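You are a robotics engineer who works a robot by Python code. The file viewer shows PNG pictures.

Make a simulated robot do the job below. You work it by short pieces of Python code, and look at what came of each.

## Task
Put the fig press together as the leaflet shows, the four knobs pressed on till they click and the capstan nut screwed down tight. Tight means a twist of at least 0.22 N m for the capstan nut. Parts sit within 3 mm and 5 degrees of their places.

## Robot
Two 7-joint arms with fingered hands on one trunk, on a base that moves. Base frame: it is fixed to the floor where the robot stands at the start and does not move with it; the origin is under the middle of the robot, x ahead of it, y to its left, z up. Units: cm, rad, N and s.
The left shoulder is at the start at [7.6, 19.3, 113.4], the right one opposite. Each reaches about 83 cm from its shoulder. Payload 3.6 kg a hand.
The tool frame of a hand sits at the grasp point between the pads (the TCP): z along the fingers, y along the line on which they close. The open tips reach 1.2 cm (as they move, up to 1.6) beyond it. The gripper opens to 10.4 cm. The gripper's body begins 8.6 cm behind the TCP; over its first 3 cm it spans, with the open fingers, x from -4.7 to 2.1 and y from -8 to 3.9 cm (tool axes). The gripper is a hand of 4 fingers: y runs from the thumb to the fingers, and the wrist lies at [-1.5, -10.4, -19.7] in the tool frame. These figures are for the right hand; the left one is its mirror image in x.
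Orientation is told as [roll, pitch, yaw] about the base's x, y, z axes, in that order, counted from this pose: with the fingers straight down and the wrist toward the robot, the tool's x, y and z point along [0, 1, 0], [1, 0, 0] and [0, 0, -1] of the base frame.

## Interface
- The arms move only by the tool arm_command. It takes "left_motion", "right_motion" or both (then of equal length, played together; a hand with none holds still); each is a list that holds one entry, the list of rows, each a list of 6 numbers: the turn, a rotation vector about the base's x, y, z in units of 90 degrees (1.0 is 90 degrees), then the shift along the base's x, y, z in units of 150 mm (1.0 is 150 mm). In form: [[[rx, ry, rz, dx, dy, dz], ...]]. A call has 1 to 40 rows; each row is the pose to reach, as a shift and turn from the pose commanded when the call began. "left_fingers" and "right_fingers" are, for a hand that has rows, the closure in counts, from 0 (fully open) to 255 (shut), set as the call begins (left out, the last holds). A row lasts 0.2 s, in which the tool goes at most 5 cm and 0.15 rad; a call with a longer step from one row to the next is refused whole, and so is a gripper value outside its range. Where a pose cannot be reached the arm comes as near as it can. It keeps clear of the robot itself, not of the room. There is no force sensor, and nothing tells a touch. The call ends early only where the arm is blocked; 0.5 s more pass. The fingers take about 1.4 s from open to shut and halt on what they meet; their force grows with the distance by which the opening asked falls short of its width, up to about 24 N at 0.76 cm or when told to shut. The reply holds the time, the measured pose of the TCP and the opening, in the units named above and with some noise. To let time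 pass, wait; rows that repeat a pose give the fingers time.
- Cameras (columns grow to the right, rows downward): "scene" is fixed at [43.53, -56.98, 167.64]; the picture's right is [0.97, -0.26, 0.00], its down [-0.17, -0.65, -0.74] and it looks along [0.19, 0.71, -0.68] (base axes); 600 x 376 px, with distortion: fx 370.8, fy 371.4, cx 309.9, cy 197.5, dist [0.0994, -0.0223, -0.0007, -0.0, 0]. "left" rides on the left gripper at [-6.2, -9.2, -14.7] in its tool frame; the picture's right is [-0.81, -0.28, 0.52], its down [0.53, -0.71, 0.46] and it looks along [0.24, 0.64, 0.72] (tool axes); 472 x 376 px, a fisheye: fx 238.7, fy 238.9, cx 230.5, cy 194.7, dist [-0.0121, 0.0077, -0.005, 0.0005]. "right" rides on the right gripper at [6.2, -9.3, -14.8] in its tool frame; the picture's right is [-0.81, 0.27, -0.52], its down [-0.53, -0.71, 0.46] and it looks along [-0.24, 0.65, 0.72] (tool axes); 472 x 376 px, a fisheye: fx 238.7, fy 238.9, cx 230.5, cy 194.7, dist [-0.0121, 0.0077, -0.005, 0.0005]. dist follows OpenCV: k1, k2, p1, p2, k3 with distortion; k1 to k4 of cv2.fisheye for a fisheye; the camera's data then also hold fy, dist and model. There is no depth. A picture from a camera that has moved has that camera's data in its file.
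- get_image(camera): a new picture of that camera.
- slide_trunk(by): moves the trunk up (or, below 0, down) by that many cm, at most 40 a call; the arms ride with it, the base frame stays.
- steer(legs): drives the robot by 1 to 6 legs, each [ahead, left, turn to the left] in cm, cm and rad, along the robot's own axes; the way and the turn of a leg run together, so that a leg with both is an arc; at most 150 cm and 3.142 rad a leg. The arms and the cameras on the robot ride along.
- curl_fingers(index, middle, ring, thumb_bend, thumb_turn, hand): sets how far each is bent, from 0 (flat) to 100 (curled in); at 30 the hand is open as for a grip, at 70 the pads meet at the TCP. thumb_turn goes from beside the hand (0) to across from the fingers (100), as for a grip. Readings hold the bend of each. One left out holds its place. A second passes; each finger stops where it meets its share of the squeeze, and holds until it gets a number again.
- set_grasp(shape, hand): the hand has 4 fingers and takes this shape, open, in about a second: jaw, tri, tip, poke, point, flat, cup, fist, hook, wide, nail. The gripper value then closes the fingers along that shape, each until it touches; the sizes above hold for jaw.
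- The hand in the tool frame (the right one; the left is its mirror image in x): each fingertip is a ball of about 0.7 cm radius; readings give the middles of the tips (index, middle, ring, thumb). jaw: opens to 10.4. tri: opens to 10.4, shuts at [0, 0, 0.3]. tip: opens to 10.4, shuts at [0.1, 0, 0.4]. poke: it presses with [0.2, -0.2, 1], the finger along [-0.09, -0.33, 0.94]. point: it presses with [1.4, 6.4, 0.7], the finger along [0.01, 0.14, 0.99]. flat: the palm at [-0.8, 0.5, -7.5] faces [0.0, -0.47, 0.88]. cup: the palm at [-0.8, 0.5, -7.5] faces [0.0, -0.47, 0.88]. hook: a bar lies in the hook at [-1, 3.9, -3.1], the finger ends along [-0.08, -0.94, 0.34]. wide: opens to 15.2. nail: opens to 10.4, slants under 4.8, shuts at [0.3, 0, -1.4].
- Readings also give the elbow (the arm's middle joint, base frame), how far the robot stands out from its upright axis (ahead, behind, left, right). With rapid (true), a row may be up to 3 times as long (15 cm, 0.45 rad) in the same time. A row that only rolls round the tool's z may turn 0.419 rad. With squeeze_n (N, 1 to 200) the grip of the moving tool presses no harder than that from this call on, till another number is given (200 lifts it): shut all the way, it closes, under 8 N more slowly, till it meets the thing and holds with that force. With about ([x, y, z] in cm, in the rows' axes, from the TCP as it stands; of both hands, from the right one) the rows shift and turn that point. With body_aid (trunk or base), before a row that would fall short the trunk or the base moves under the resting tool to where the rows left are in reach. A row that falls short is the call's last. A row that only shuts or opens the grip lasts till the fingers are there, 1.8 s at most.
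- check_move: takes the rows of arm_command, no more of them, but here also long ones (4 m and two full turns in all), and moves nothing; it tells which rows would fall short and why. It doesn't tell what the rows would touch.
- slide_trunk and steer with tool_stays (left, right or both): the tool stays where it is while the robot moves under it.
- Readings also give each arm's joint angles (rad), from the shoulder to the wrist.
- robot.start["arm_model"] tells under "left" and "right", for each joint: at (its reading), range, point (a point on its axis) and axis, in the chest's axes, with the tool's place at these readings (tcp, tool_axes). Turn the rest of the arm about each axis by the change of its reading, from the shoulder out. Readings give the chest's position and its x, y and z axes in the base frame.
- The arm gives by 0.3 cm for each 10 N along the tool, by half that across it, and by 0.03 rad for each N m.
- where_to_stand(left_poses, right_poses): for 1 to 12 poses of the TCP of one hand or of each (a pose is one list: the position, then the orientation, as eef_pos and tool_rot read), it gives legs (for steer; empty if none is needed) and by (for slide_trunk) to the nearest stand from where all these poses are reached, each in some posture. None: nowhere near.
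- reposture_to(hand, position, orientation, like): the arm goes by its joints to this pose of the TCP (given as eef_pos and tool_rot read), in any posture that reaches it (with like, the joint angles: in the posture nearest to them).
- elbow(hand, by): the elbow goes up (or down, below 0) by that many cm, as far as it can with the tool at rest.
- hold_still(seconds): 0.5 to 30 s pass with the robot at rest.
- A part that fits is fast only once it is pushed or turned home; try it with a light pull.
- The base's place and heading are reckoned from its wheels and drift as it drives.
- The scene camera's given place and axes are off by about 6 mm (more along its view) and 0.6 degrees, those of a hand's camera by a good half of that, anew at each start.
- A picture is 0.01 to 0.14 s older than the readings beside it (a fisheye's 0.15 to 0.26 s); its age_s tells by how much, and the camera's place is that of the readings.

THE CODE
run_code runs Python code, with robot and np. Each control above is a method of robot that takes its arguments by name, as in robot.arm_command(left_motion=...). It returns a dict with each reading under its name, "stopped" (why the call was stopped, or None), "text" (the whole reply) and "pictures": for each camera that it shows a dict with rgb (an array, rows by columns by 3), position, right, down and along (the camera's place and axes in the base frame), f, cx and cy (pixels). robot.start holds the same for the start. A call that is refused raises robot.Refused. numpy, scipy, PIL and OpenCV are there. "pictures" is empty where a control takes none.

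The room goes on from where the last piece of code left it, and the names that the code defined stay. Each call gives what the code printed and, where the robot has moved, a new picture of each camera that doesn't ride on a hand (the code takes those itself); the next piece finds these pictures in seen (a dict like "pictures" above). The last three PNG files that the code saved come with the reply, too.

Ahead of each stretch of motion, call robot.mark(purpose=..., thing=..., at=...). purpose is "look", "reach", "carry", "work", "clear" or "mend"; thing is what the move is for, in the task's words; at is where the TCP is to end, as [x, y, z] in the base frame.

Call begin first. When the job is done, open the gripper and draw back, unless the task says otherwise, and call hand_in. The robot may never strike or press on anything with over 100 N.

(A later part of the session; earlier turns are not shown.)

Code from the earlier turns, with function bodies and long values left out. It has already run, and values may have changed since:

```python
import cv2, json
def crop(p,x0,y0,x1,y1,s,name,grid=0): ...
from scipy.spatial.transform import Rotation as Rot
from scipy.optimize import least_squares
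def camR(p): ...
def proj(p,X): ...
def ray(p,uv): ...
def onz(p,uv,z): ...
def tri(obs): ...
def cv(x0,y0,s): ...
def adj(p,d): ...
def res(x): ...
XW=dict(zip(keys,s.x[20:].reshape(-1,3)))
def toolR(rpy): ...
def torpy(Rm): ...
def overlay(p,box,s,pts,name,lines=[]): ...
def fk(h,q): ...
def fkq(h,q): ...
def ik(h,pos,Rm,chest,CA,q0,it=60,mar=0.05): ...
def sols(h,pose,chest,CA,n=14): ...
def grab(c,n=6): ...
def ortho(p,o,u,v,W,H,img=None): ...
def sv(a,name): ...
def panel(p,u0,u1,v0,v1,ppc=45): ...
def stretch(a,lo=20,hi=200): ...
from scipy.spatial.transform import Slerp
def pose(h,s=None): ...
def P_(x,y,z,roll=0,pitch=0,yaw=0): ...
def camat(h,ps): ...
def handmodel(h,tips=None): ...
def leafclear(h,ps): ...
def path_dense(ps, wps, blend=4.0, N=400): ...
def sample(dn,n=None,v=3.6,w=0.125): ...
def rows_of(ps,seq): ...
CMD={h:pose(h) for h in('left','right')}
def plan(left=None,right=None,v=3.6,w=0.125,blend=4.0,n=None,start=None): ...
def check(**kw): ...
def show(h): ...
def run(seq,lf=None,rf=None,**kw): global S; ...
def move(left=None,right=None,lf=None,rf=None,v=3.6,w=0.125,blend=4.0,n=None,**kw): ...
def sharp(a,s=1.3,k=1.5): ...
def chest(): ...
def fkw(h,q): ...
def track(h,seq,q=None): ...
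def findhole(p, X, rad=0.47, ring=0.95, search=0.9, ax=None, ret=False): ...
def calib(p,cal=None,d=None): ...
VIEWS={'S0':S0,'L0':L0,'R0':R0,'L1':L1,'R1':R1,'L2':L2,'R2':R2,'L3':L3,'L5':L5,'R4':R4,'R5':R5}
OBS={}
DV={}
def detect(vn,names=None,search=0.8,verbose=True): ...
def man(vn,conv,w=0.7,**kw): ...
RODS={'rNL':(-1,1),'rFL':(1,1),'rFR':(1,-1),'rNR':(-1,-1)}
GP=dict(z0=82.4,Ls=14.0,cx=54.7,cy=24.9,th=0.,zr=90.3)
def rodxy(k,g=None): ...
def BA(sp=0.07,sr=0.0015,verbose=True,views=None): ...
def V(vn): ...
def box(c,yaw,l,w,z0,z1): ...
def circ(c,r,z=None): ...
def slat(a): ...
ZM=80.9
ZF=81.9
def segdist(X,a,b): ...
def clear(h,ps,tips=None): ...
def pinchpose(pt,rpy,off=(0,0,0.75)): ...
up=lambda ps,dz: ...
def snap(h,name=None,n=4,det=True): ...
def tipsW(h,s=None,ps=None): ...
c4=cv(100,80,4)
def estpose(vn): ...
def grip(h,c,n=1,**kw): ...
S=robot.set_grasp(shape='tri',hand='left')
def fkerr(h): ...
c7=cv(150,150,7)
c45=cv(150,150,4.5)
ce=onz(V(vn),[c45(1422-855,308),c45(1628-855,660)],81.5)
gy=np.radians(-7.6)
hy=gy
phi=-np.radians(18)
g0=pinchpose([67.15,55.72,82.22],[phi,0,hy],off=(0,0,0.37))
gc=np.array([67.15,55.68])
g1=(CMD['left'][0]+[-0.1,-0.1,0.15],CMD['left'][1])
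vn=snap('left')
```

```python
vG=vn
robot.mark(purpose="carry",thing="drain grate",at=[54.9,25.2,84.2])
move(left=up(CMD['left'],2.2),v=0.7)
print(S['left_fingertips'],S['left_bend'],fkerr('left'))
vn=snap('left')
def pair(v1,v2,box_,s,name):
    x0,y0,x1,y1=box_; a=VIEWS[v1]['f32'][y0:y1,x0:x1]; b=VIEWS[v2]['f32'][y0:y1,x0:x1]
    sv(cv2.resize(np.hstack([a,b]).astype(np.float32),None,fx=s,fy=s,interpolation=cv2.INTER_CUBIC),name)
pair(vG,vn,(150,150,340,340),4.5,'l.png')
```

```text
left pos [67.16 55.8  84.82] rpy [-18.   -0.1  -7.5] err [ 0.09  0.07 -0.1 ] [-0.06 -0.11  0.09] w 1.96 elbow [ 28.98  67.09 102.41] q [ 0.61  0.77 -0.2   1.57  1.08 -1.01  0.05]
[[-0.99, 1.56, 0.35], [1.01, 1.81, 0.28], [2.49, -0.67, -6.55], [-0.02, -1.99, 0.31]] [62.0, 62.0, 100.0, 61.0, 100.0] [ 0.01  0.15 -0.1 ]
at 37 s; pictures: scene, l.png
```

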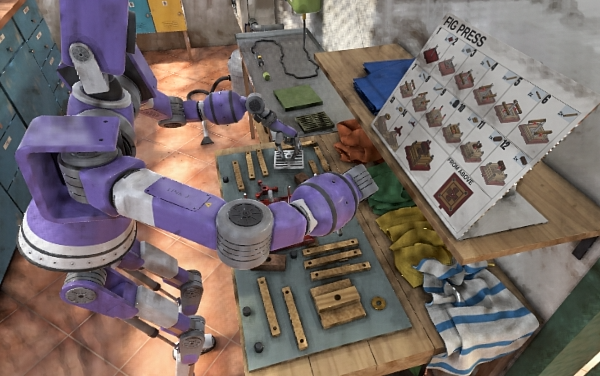

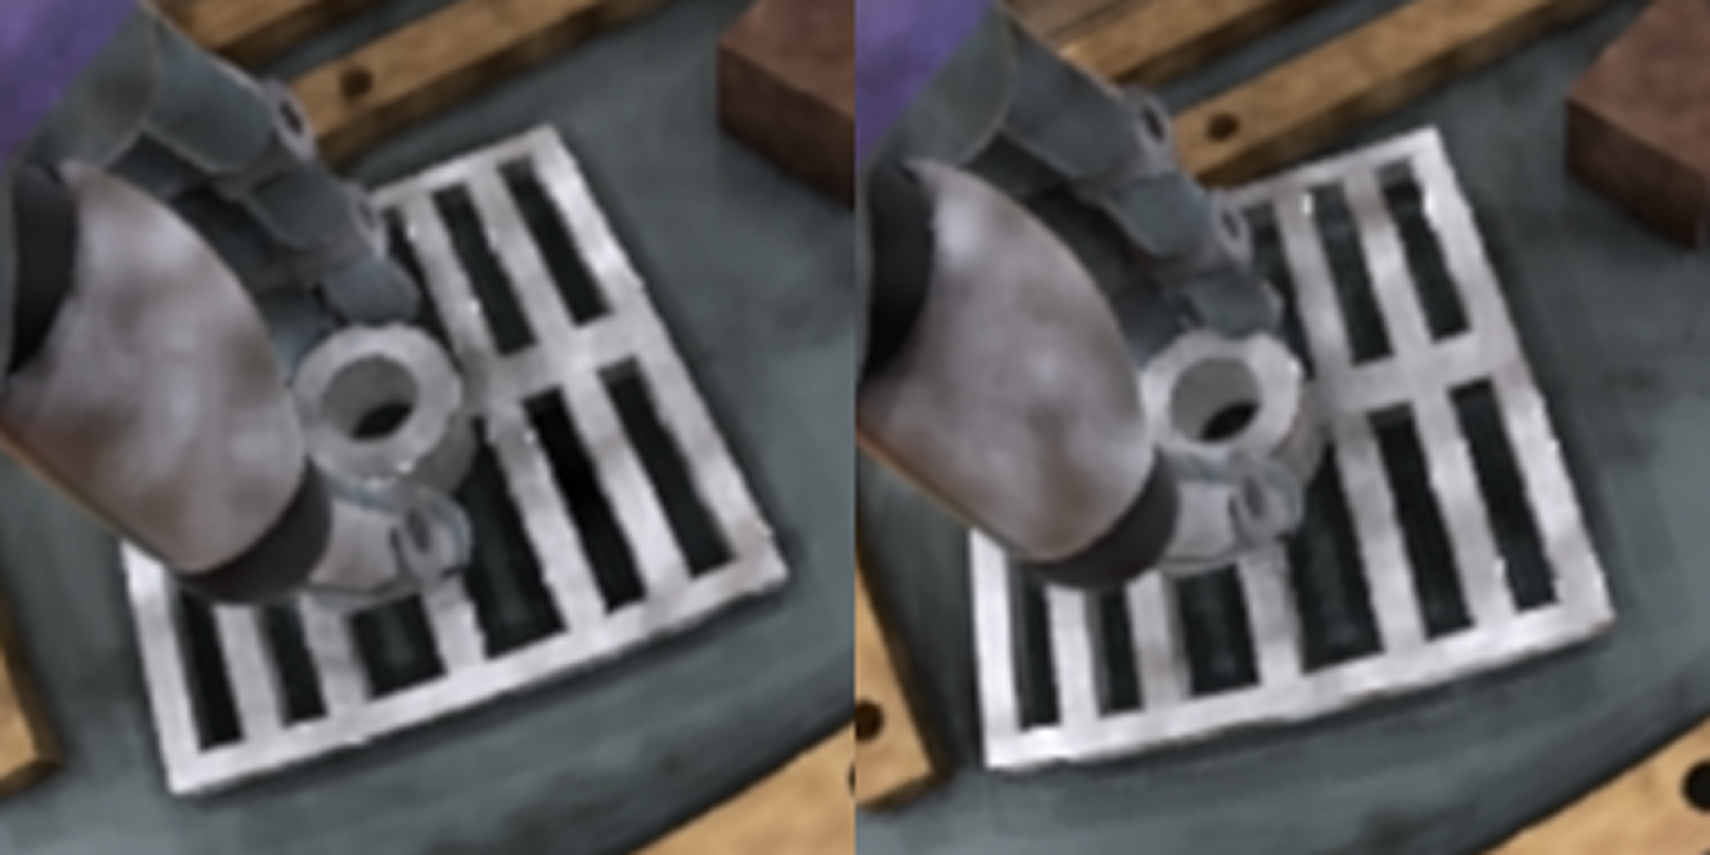

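```python
detect(vn,search=0.5); BA(verbose=False)
vr=snap('right',det=False); Sc=grab('scene',6)
def pnp(obs,c0,R0,prior=None):
    # obs: (cam, model point, uv, sigma)
    def f(x):
        Rm=cv2.Rodrigues(x[3:])[0]@R0
        r=[(proj(p,c0+x[:3]+Rm@np.array(m,float))[0]-uv)/w for p,m,uv,w in obs]
        if prior is not None: r.append(x/prior)
        return np.concatenate(r)
    o=least_squares(f,np.zeros(6)); Rm=cv2.Rodrigues(o.x[3:])[0]@R0
    return c0+o.x[:3],Rm,o
a=5.6; q=lambda X,Y:c45(X-855,Y)
ob=[(V(vn),(a,-a,0),q(1432,127),.7),(V(vn),(-a,-a,0),q(1615,620),.7),(V(vn),(-a,a,0),q(987,768),.7),(V(vn),(0,0,1.27),q(1215,399),.5)]
c,Rm,o=pnp(ob,np.array([*gc,83.]),Rot.from_euler('z',gy).as_matrix()); print(c,Rot.from_matrix(Rm).as_euler('xyz',degrees=True),o.fun)
ob0=[(V(vG),(a,-a,0),c45(548,124),.7),(V(vG),(-a,-a,0),c45(790,575),.7),(V(vG),(-a,a,0),c45(172,793),.7),(V(vG),(0,0,1.27),c45(371,398),.5)]
c0_,Rm0,o=pnp(ob0,np.array([*gc,81.5]),Rot.from_euler('z',gy).as_matrix()); print(c0_,Rot.from_matrix(Rm0).as_euler('xyz',degrees=True),o.fun)
def xf(L,c,Rm): return [c+l@Rm.T for l in L]
GM=box([0,0],0,11.2,11.2,-0.55,0)+[circ([0,0,1.27],1.6),circ([0,0,1.27],0.9)]
overlay(V('R5')|{'rgb':VIEWS[vr]['rgb']},(200,40,310,130),11,[],'r.png',xf(GM,c,Rm))
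overlay(calib(Sc),(255,110,335,180),14,[],'s.png',xf(GM,c,Rm))
overlay(V(vn),(150,150,340,340),7,[(x,'') for x in tipsW('left',ps=estpose(vn))],'l.png',xf(GM,c,Rm))
print((tipsW('left',ps=estpose(vn))-c)@Rm)
```

```text
L21_ 9 C2(0.6,-0.8) D1(0.1,-0.9) E2(0.8,-0.5) F1(1.1,-1.3) F2(0.3,-0.7) G1(0.1,-0.6) G2(0.2,-0.7) blk1(0.5,-0.7) nut(0.4,-0.7)
[67.06 55.78 83.34] [ -1.04  -1.32 -14.37] [ 0.17  0.05 -0.26 -0.01  0.1   0.33  0.01 -0.25]
[67.09 55.73 81.66] [ 0.67 -0.55 -7.7 ] [ 0.49  0.07 -0.58 -0.14  0.16  0.64 -0.04 -0.39]
[[ 1.85 -0.87  1.37]
 [ 1.86  1.07  0.85]
 [-0.87  4.18  7.01]
 [-1.79 -0.35  1.2 ]]
at 37 s; pictures: r.png, s.png, l.png
```

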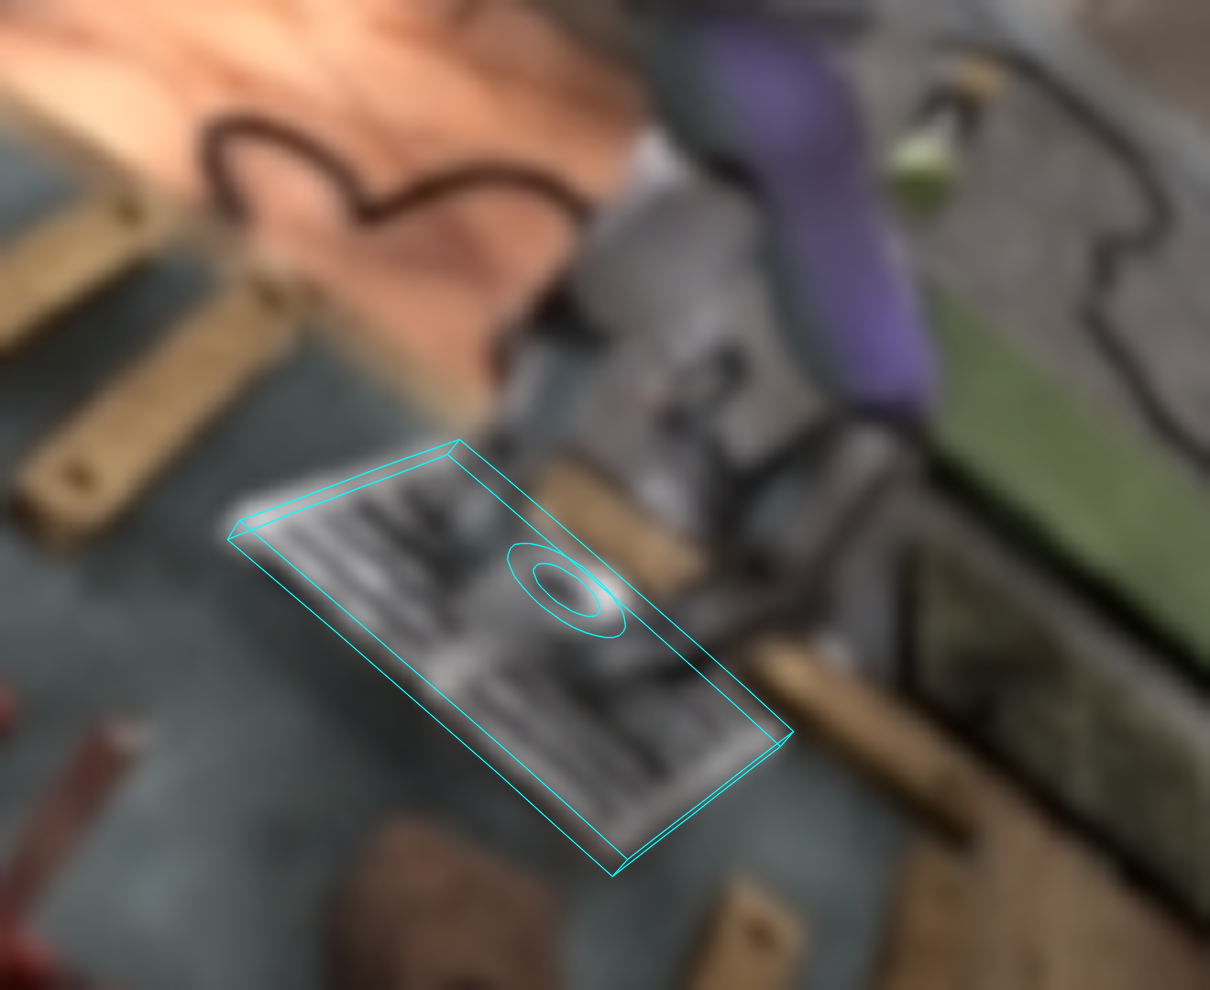

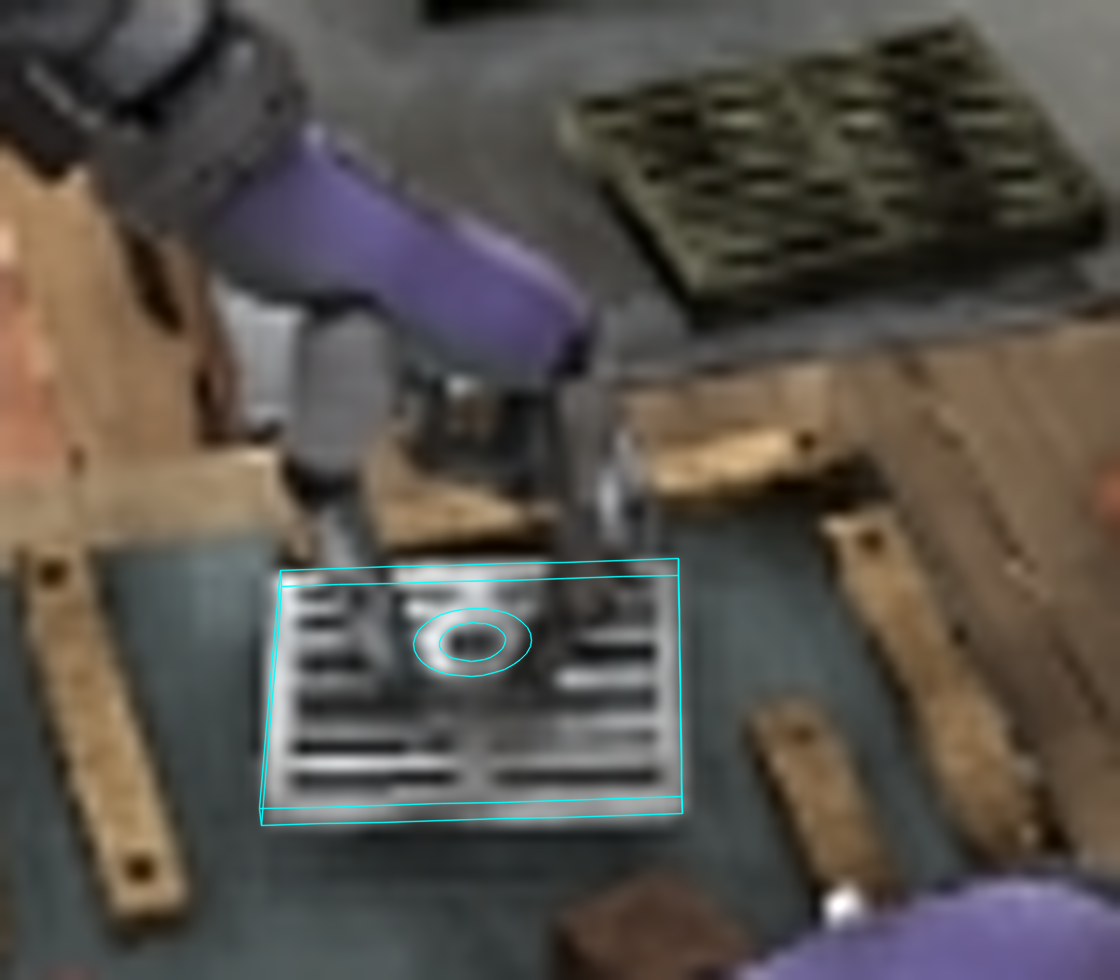

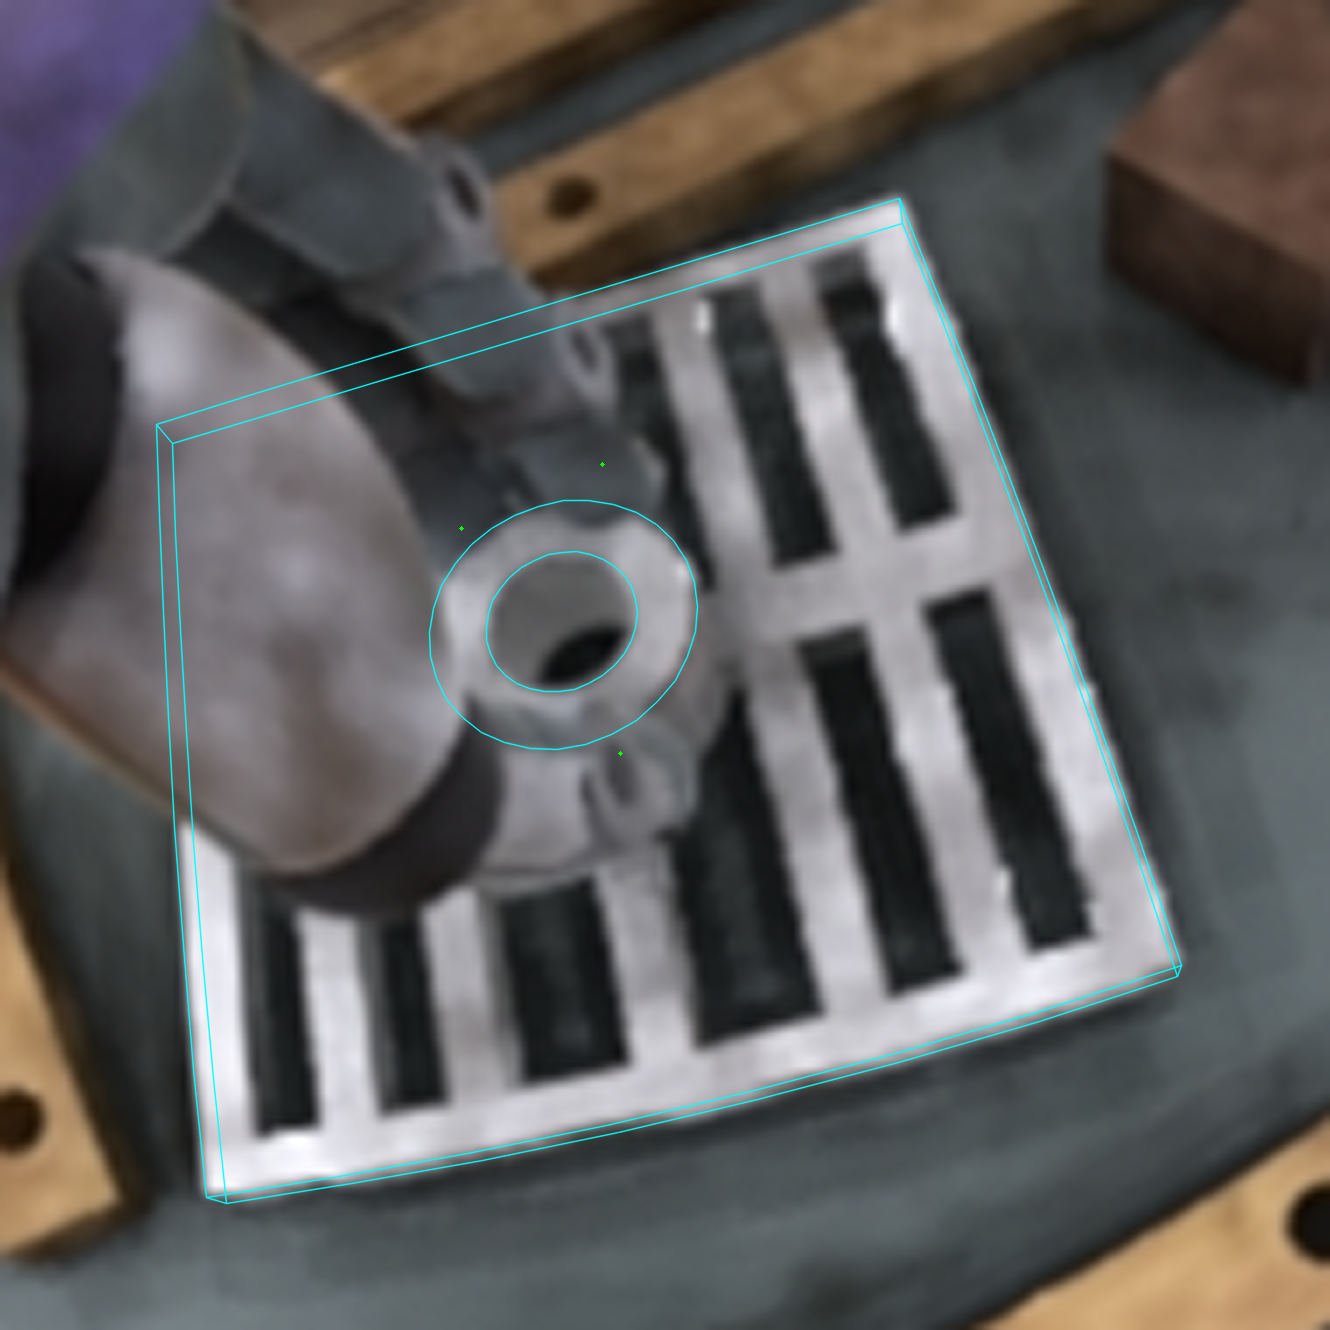

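```python
def inhand(ps,c,Rm): return ps[1].T@(c-ps[0]),ps[1].T@Rm
def handfor(ih,c,Rm):
    Rh=Rm@ih[1].T; return (np.array(c,float)-Rh@ih[0],Rh)
Rz=lambda a:Rot.from_euler('z',a).as_matrix()
IH=inhand(estpose(vn),c,Rm); print(IH[0])
C0=lambda z:np.array([GP['cx'],GP['cy'],z]); print(GP)
top=handfor(IH,C0(97.2),Rz(GP['th'])); bot=handfor(IH,C0(ZF+0.6),Rz(GP['th']))
print(top[0],np.degrees(torpy(top[1])),clear('left',bot,S['left_fingertips']))
mid=(np.array([65,50,96.]),Slerp([0,1],Rot.from_matrix([CMD['left'][1],top[1]]))(0.2).as_matrix())
mid2=(top[0]+[3,9,1.0],Slerp([0,1],Rot.from_matrix([CMD['left'][1],top[1]]))(0.9).as_matrix())
check(left=[up(CMD['left'],4),mid,mid2,top,bot],blend=5)
move(left=[up(CMD['left'],4),mid,mid2,top],v=2.6,blend=5)
print(S['left_fingertips'],fkerr('left'))
vP=vn; vn=snap('left'); vr=snap('right',det=False)
GMw=lambda ps:xf(GM,ps[0]+ps[1]@IH[0],ps[1]@IH[1])
def rodlines(): return [np.array([XW[k],XW[k]-[0,0,8.2]]) for k in RODS]+[np.array([XW['post'],XW['post']-[0,0,13.7]]),circ(XW['post'],0.6)]
detect(vn,search=0.6); detect(vr,search=0.6); BA(verbose=False); print(DV[vn],DV[vr])
overlay(V(vn),(150,150,380,376),6,[],'l.png',GMw(estpose(vn))+rodlines())
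overlay(V(vr),(90,0,270,150),8,[],'r.png',GMw(estpose(vn))+rodlines())
```

```text
[ 0.46 -0.15  1.38]
{'z0': np.float64(82.04273985017728), 'Ls': np.float64(14.012140889253036), 'cx': np.float64(54.60948231881207), 'cy': np.float64(25.052202189239765), 'th': np.float64(-0.003449733844488957), 'zr': np.float64(90.04924668333872)}
[54.79 25.04 98.65] [-16.95   1.17   6.47] {'rNL': 3.2, 'rFL': 3.0, 'rFR': 6.7, 'rNR': 7.4, 'post': 0.0}
left 17 every row is in reach
left fingertips at the last pose, as now bent (base frame): [[56.5, 24.2, 83.8], [56.5, 26.2, 83.3], [53.8, 29.3, 89.5], [52.8, 24.8, 83.7]]
left pos [55.08 25.03 98.55] rpy [-16.7   1.1   6.3] err [ 0.29 -0.01 -0.1 ] [ 0.27  0.01 -0.17] w 1.9 elbow [37.57 51.45 98.  ] q [ 0.88  0.27 -0.82  2.36  0.19 -1.93  1.21]
[[-0.99, 1.56, 0.35], [0.98, 1.67, 0.3], [2.48, -0.38, -6.5], [-0.21, -2.02, 0.34]] [ 0.09  0.01 -0.11]
L23_ 17 A1(0.6,-0.8) A2(1.0,-0.6) B2(0.8,-0.7) C2(1.0,-0.8) H1(1.1,-1.8) H2(0.7,-1.1) I1(1.3,-1.4) I2(0.9,-0.5) J1(1.2,-1.2) J2(0.9,-0.8) K1(1.5,-1.4) K2(1.1,-1.3) L1(1.3,-1.3) L2(0.9,-1.1) blk2(1.6,-1.4) plate(1.2,-0.6) nut(1.1,-0.9)
R24_ 9 G2(0.7,0.4) H1(1.0,0.8) I1(1.2,0.7) J1(1.1,1.0) J2(0.7,0.5) K1(1.1,0.9) L1(1.2,0.9) blk1(0.4,0.2) blk2(1.0,1.1)
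[-0.04  0.08 -0.05  0.    0.    0.  ] [-0.05  0.    0.02 -0.    0.   -0.  ]
at 41 s; pictures: scene, l.png, r.png
```

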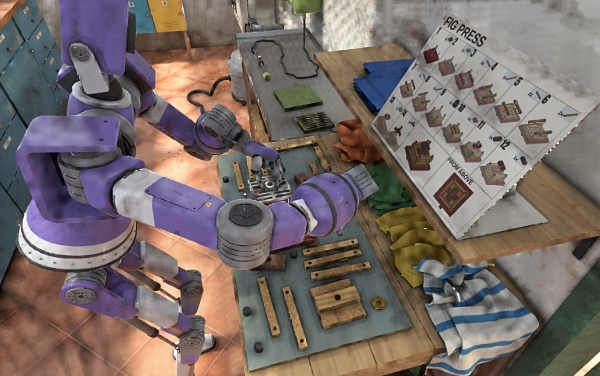

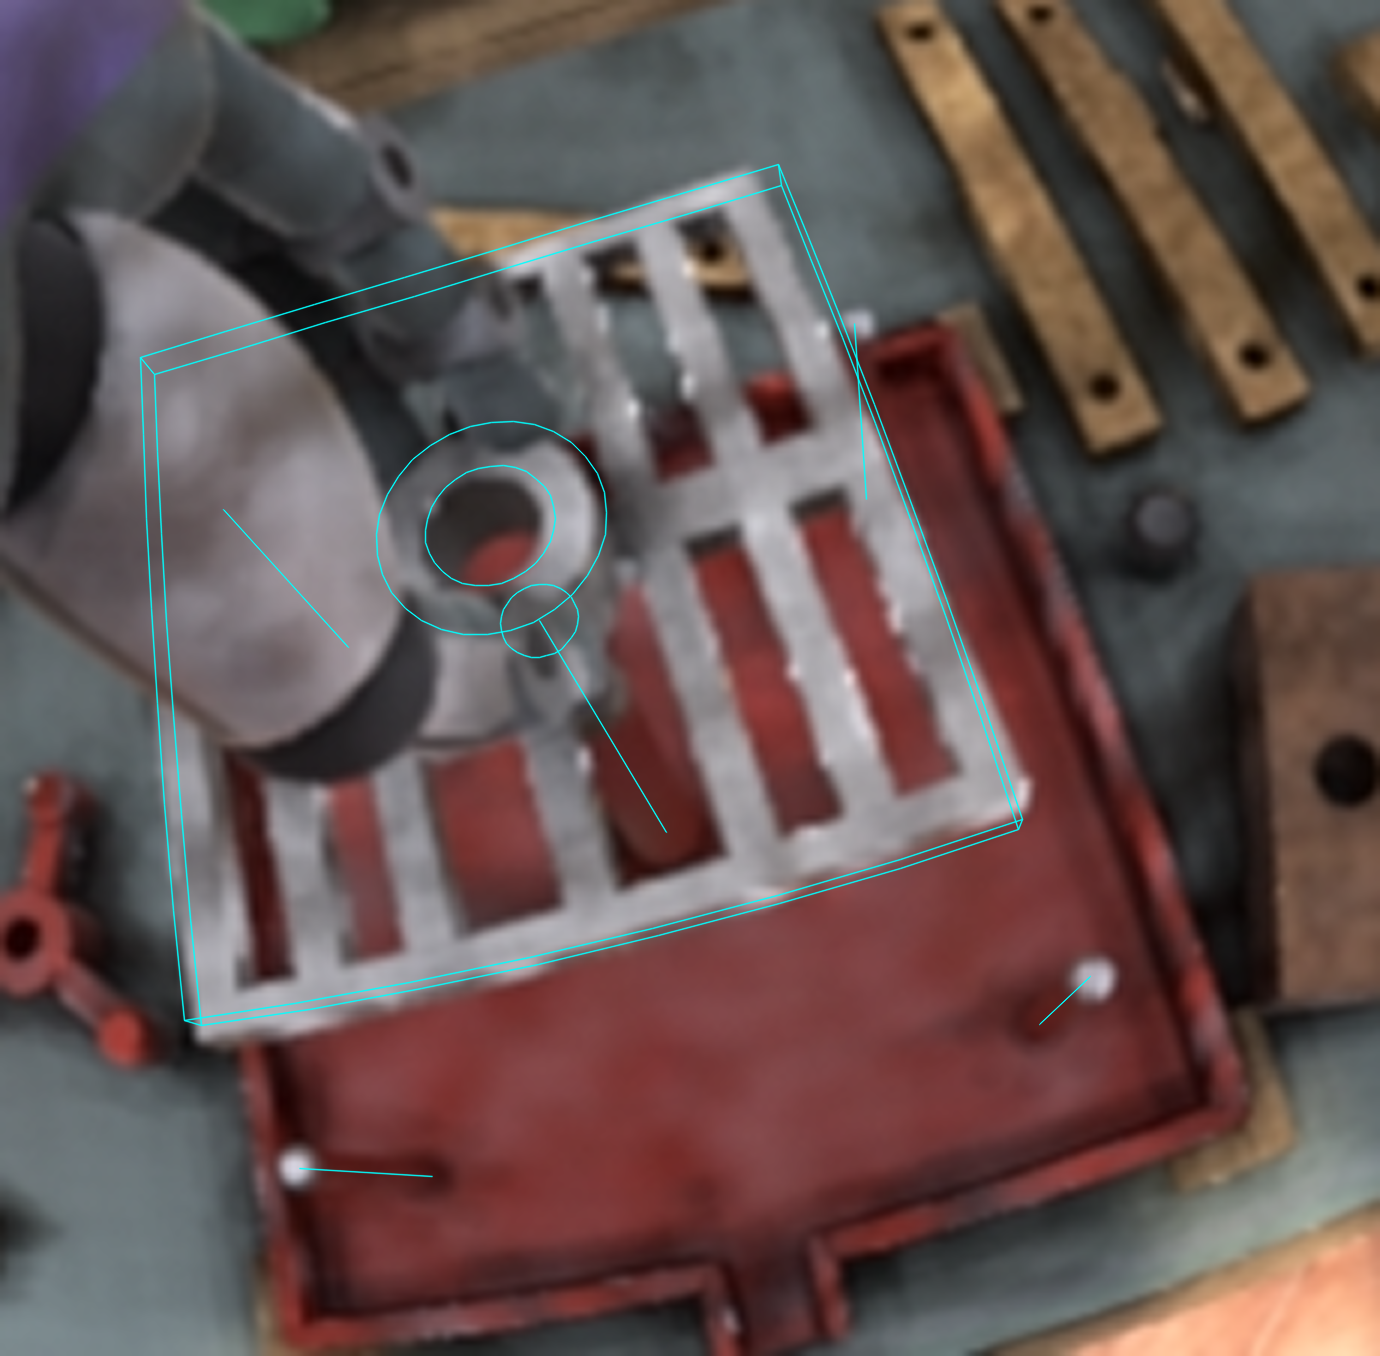

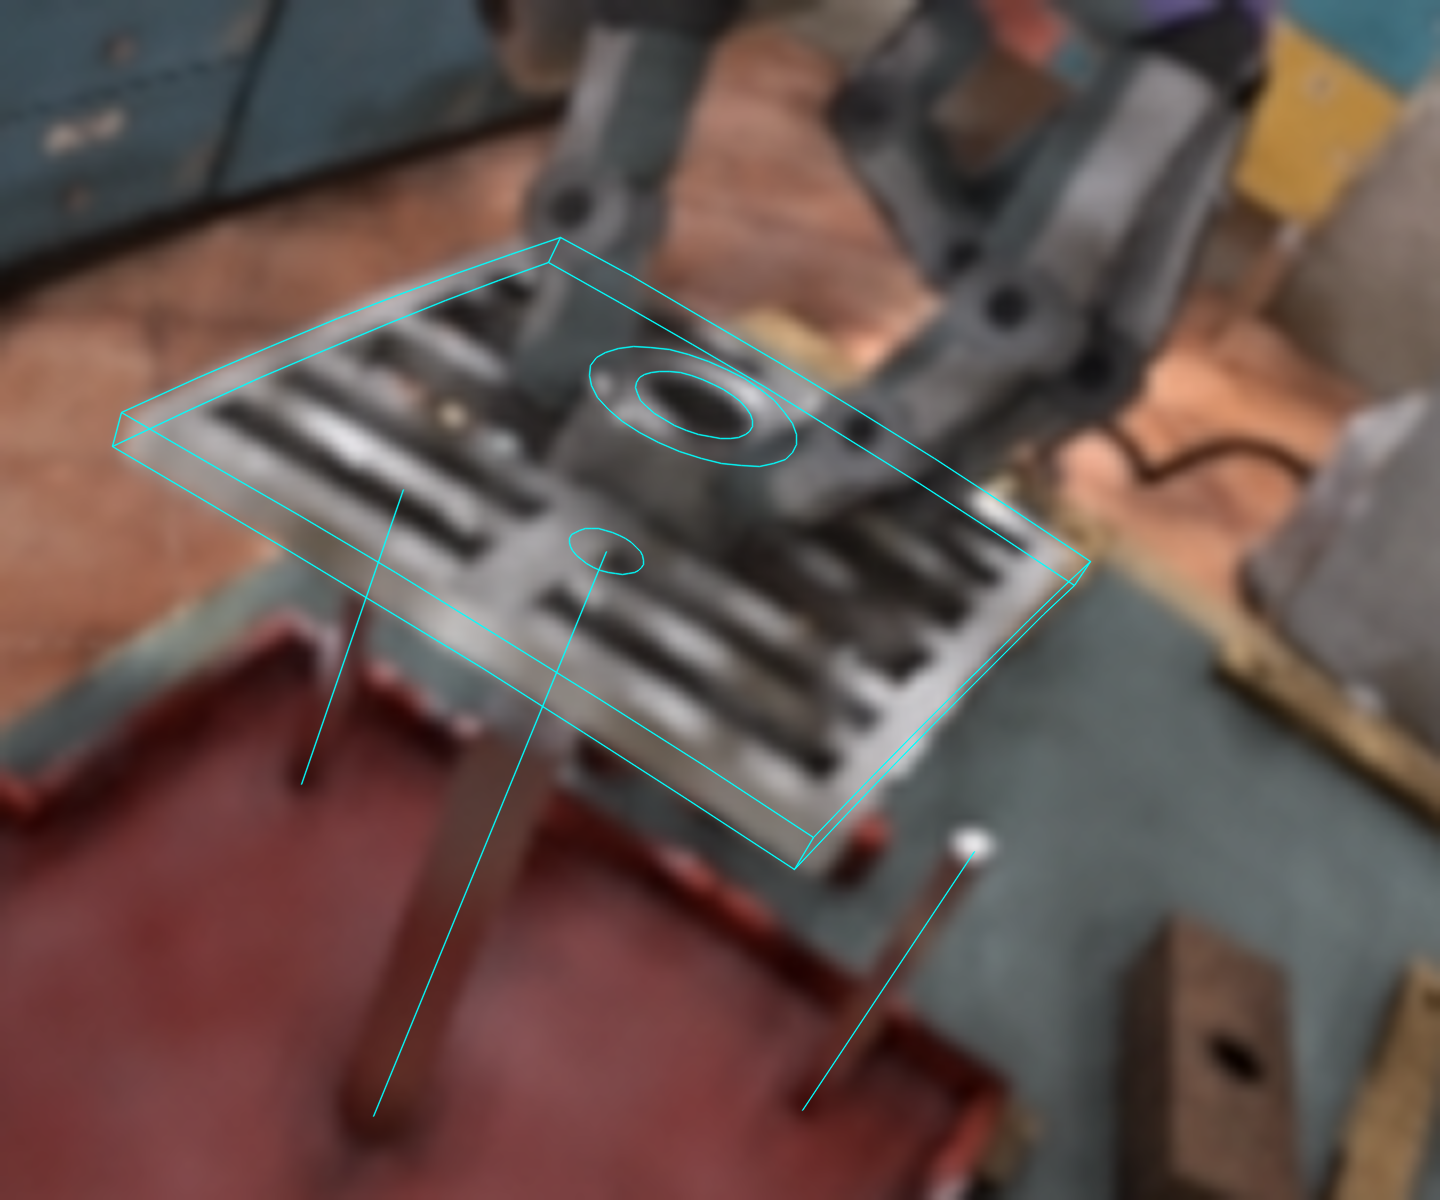

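```python
c6=cv(150,150,6); c8=cv(90,0,8)
def blob(vn,uv,r=5,ch=2):
    f=VIEWS[vn]['f32'][...,ch]; uv=np.array(uv,float)
    for i in range(3):
        x,y=np.round(uv).astype(int); w=f[y-r:y+r+1,x-r:x+r+1]; w=np.clip(w-(w.min()+w.max())/2,0,None)
        g=np.arange(-r,r+1); uv=np.array([x+(w.sum(0)@g)/w.sum(),y+(w.sum(1)@g)/w.sum()])
    return uv
for k,uv in(('rNL',c6(295,1166)),('rNR',c6(1094,979))): OBS[vn][k]=(blob(vn,uv),0.4); print(uv,OBS[vn][k])
OBS[vn]['rFR']=(c6(858,323),0.7); OBS[vr]['rFL']=(blob(vr,c8(971,843)),0.4)
BA(verbose=False); print(GP)
a=5.56
ob=[(V(vn),(a,-a,0),c6(757,168),.9),(V(vn),(-a,-a,0),c6(1033,800),.9),(V(vn),(-a,a,0),c6(196,1040),.9),(V(vn),(0,0,1.27),c6(485,530),.7),
    (V(vr),(0,0,1.27),c8(697,402),.7),(V(vr),(-a,-a,0),c8(118,420),1.2),(V(vr),(a,-a,0),c8(835,828),1.2),(V(vr),(a,a,0),c8(1085,548),1.2)]
ps=estpose(vn); c,Rm,o=pnp(ob,ps[0]+ps[1]@IH[0],ps[1]@IH[1]); print(ps[0],ps[0]+ps[1]@IH[0],c,Rot.from_matrix(Rm).as_euler('xyz',degrees=True),o.fun)
def armclear(h,seq):
    out=[]
    for q,e,pts in track(h,seq):
        el,wr=pts[3],pts[5]; u=(el-wr)/np.linalg.norm(el-wr); ball=wr+11*u
        out.append((el,ball,q,e))
    return out
o=armclear('left',plan(left=up(CMD['left'],-14.7))['left']); print(o[-1])
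```

```text
[198.75 343.92] (array([198.79, 344.16]), 0.4)
[331.92 312.75] (array([332.11, 312.67]), 0.4)
{'z0': np.float64(81.94084829049115), 'Ls': np.float64(14.048839638258151), 'cx': np.float64(54.60982349464701), 'cy': np.float64(25.099598679263337), 'th': np.float64(-0.004004967361767601), 'zr': np.float64(90.00523608189688)}
[55.04 25.07 98.58] [54.86 25.09 97.12] [54.77 25.15 97.14] [0.34 0.52 2.21] [-0.28 -0.24 -0.96 -0.09  0.51 -0.6   0.16 -0.25 -0.96 -0.72  0.67 -0.19 -0.5   0.43 -0.93 -0.53]
(array([30.14, 55.52, 95.72]), array([38.72, 40.34, 99.99]), array([ 0.64,  0.4 , -0.95,  2.11, -0.01, -1.42,  1.27]), np.float64(9.803446699487126e-05))
at 41 s; pictures: none, as the robot has not moved
```

```python
IH=inhand(ps,c,Rm)
def biased(h,tgt,ps):
    # command that brings the fitted pose ps to tgt
    return (CMD[h][0]+tgt[0]-ps[0], tgt[1]@ps[1].T@CMD[h][1])
t1=biased('left',handfor(IH,C0(96.6),Rz(GP['th'])),ps); t2=up(t1,-7.6)
move(left=[t1,t2],v=1.3,blend=0.3)
print(S['left_fingertips'],fkerr('left'))
vn=snap('left'); vr=snap('right',det=False); detect(vn,search=0.6); BA(verbose=False); print(estpose(vn)[0]-CMD['left'][0])
DV[vr]=DV['R24_']
overlay(V(vn),(100,80,400,376),4,[],'l.png',GMw(estpose(vn))+rodlines())
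overlay(V(vr),(90,0,270,180),7,[],'r.png',GMw(estpose(vn))+rodlines())
```

```text
left pos [54.69 25.1  90.53] rpy [-17.5   0.6   4.1] err [0.08 0.11 0.01] [-0.15 -0.06  0.1 ] w 1.95 elbow [32.71 55.18 96.41] q [ 0.72  0.39 -0.89  2.27  0.09 -1.6   1.21]
[[-0.79, 1.71, 0.44], [0.97, 1.84, 0.38], [2.48, -0.38, -6.5], [-0.14, -1.89, 0.24]] [0.06 0.1  0.06]
L25_ 13 A2(1.4,-0.6) G2(-0.3,1.3) H1(-1.0,1.1) H2(-0.5,1.1) I1(-1.1,1.1) I2(-0.4,1.4) J1(-1.2,1.2) J2(-0.4,1.5) K1(-1.6,0.4) L1(-1.3,0.9) blk2(-1.5,0.9) plate(-1.1,1.1) nut(1.6,0.2)
[ 0.18 -0.02  0.05]
at 43 s; pictures: scene, l.png, r.png
```

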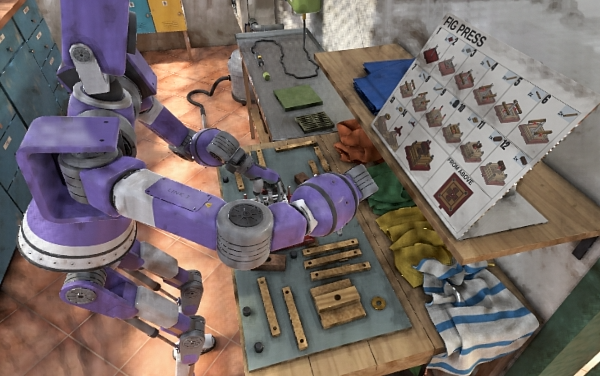

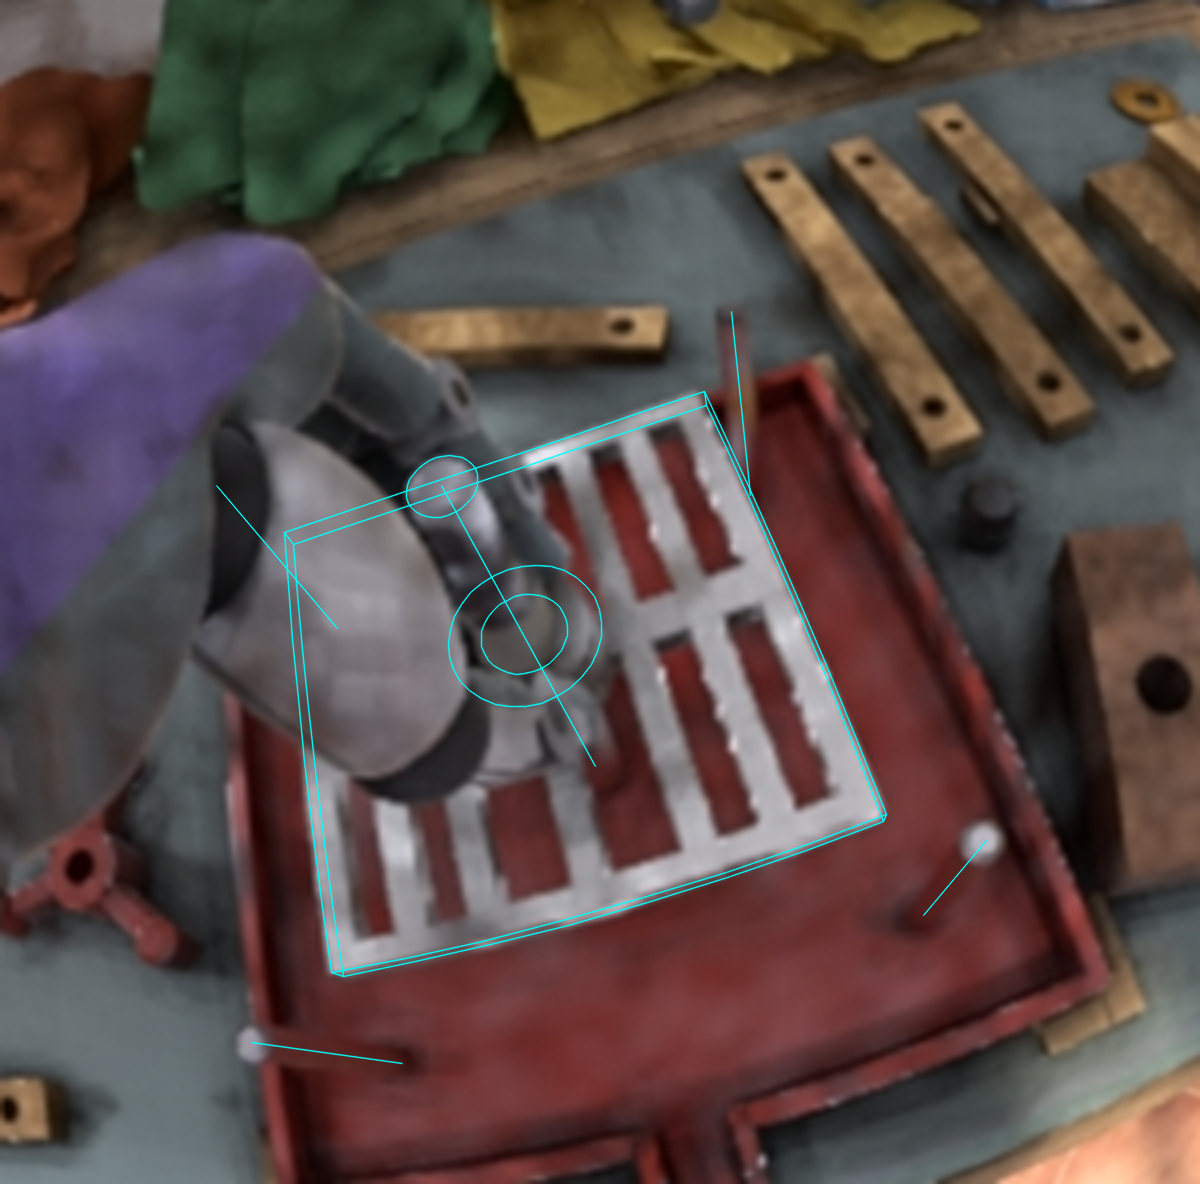

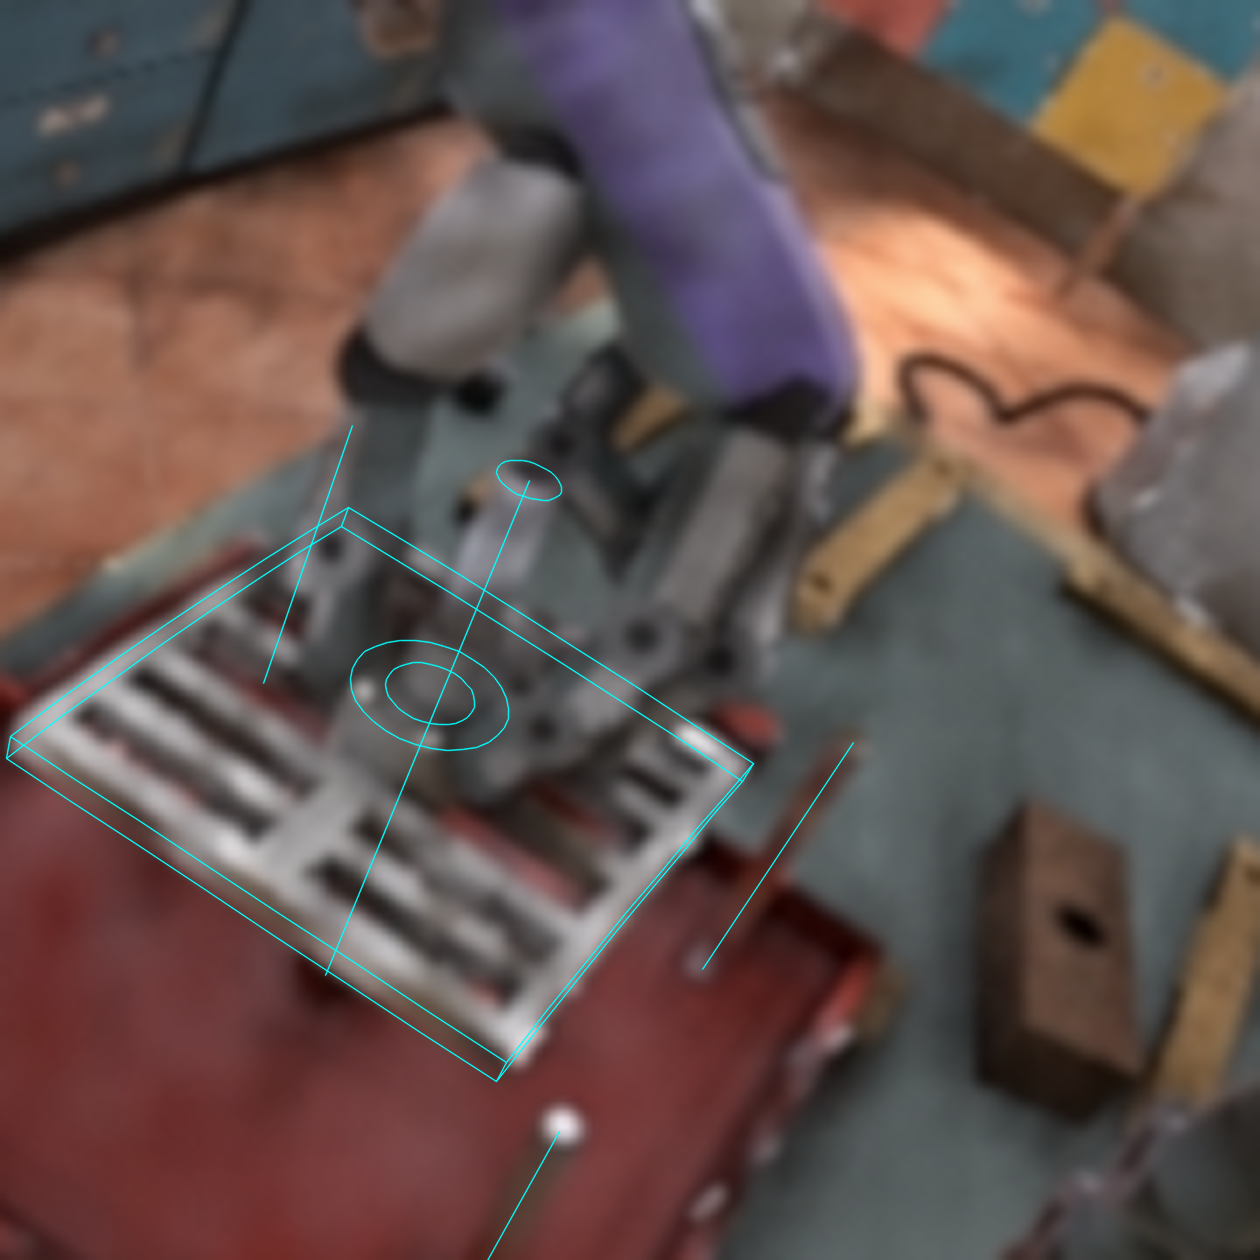

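```python
for k,uv in(('rNL',c4(253,1044)),('rNR',c4(982,843))): OBS[vn][k]=(blob(vn,uv),0.4)
OBS[vn]['post']=(c4(443,487),0.8); c7r=cv(90,0,7); OBS['R24_']['rFR']=(blob(vr,c7r(562,1125)),0.4); OBS['R24_']['post']=(c7r(527,484),0.8)
OBS[vn]['bNL']=(c4(408,1060),1.2); OBS[vn]['bNR']=(c4(914,918),1.2); OBS['R24_']['bpost']=(c8(375,1105),1.2)
BA(verbose=False); print(GP,XW['post'],XW['bNL'],XW['bNR'],XW['bpost'])
ps=estpose(vn); Rt=Rot.from_euler('x',-3.5,degrees=True).as_matrix()@Rz(GP['th'])
t1=biased('left',handfor(IH,C0(87.8),Rt),ps); t2=up(t1,-4.2)
move(left=[t1,t2],v=1.0,blend=0.5)
print(S['left_fingertips'],fkerr('left'))
vn=snap('left'); vr=snap('right',det=False); detect(vn,search=0.6); BA(verbose=False); print(estpose(vn)[0]-CMD['left'][0])
DV[vr]=DV['R24_']
overlay(V(vn),(100,80,400,376),4,[],'l.png',GMw(estpose(vn))+rodlines())
overlay(V(vr),(70,20,250,200),7,[],'r.png',GMw(estpose(vn))+rodlines())
```

```text
{'z0': np.float64(81.98779638944818), 'Ls': np.float64(14.037485711827406), 'cx': np.float64(54.601626008655224), 'cy': np.float64(25.123340424673493), 'th': np.float64(-0.0025564225775939167), 'zr': np.float64(90.0604346534569)} [54.61 25.11 95.52] [47.6  32.16 81.93] [47.56 18.13 81.92] [54.6  25.12 81.75]
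left pos [54.76 25.21 85.2 ] rpy [-20.5   1.    4. ] err [0.09 0.05 0.22] [-0.09  0.01 -0.06] w 1.96 elbow [29.7  56.71 95.97] q [ 0.62  0.45 -0.91  2.16  0.05 -1.36  1.24]
[[-0.79, 1.71, 0.44], [0.98, 1.82, 0.27], [2.48, -0.38, -6.5], [-0.18, -1.89, 0.32]] [ 0.07 -0.    0.32]
L27_ 10 G2(-0.7,-0.3) H1(-1.2,-0.6) H2(-1.1,-0.2) I1(-1.6,-0.3) J1(-1.1,-0.3) J2(-1.5,-0.3) K1(-1.4,-0.6) L1(-1.0,-0.1) blk2(-1.6,-0.7) plate(-0.8,-0.1)
[ 0.18 -0.14  0.07]
at 45 s; pictures: scene, l.png, r.png
```

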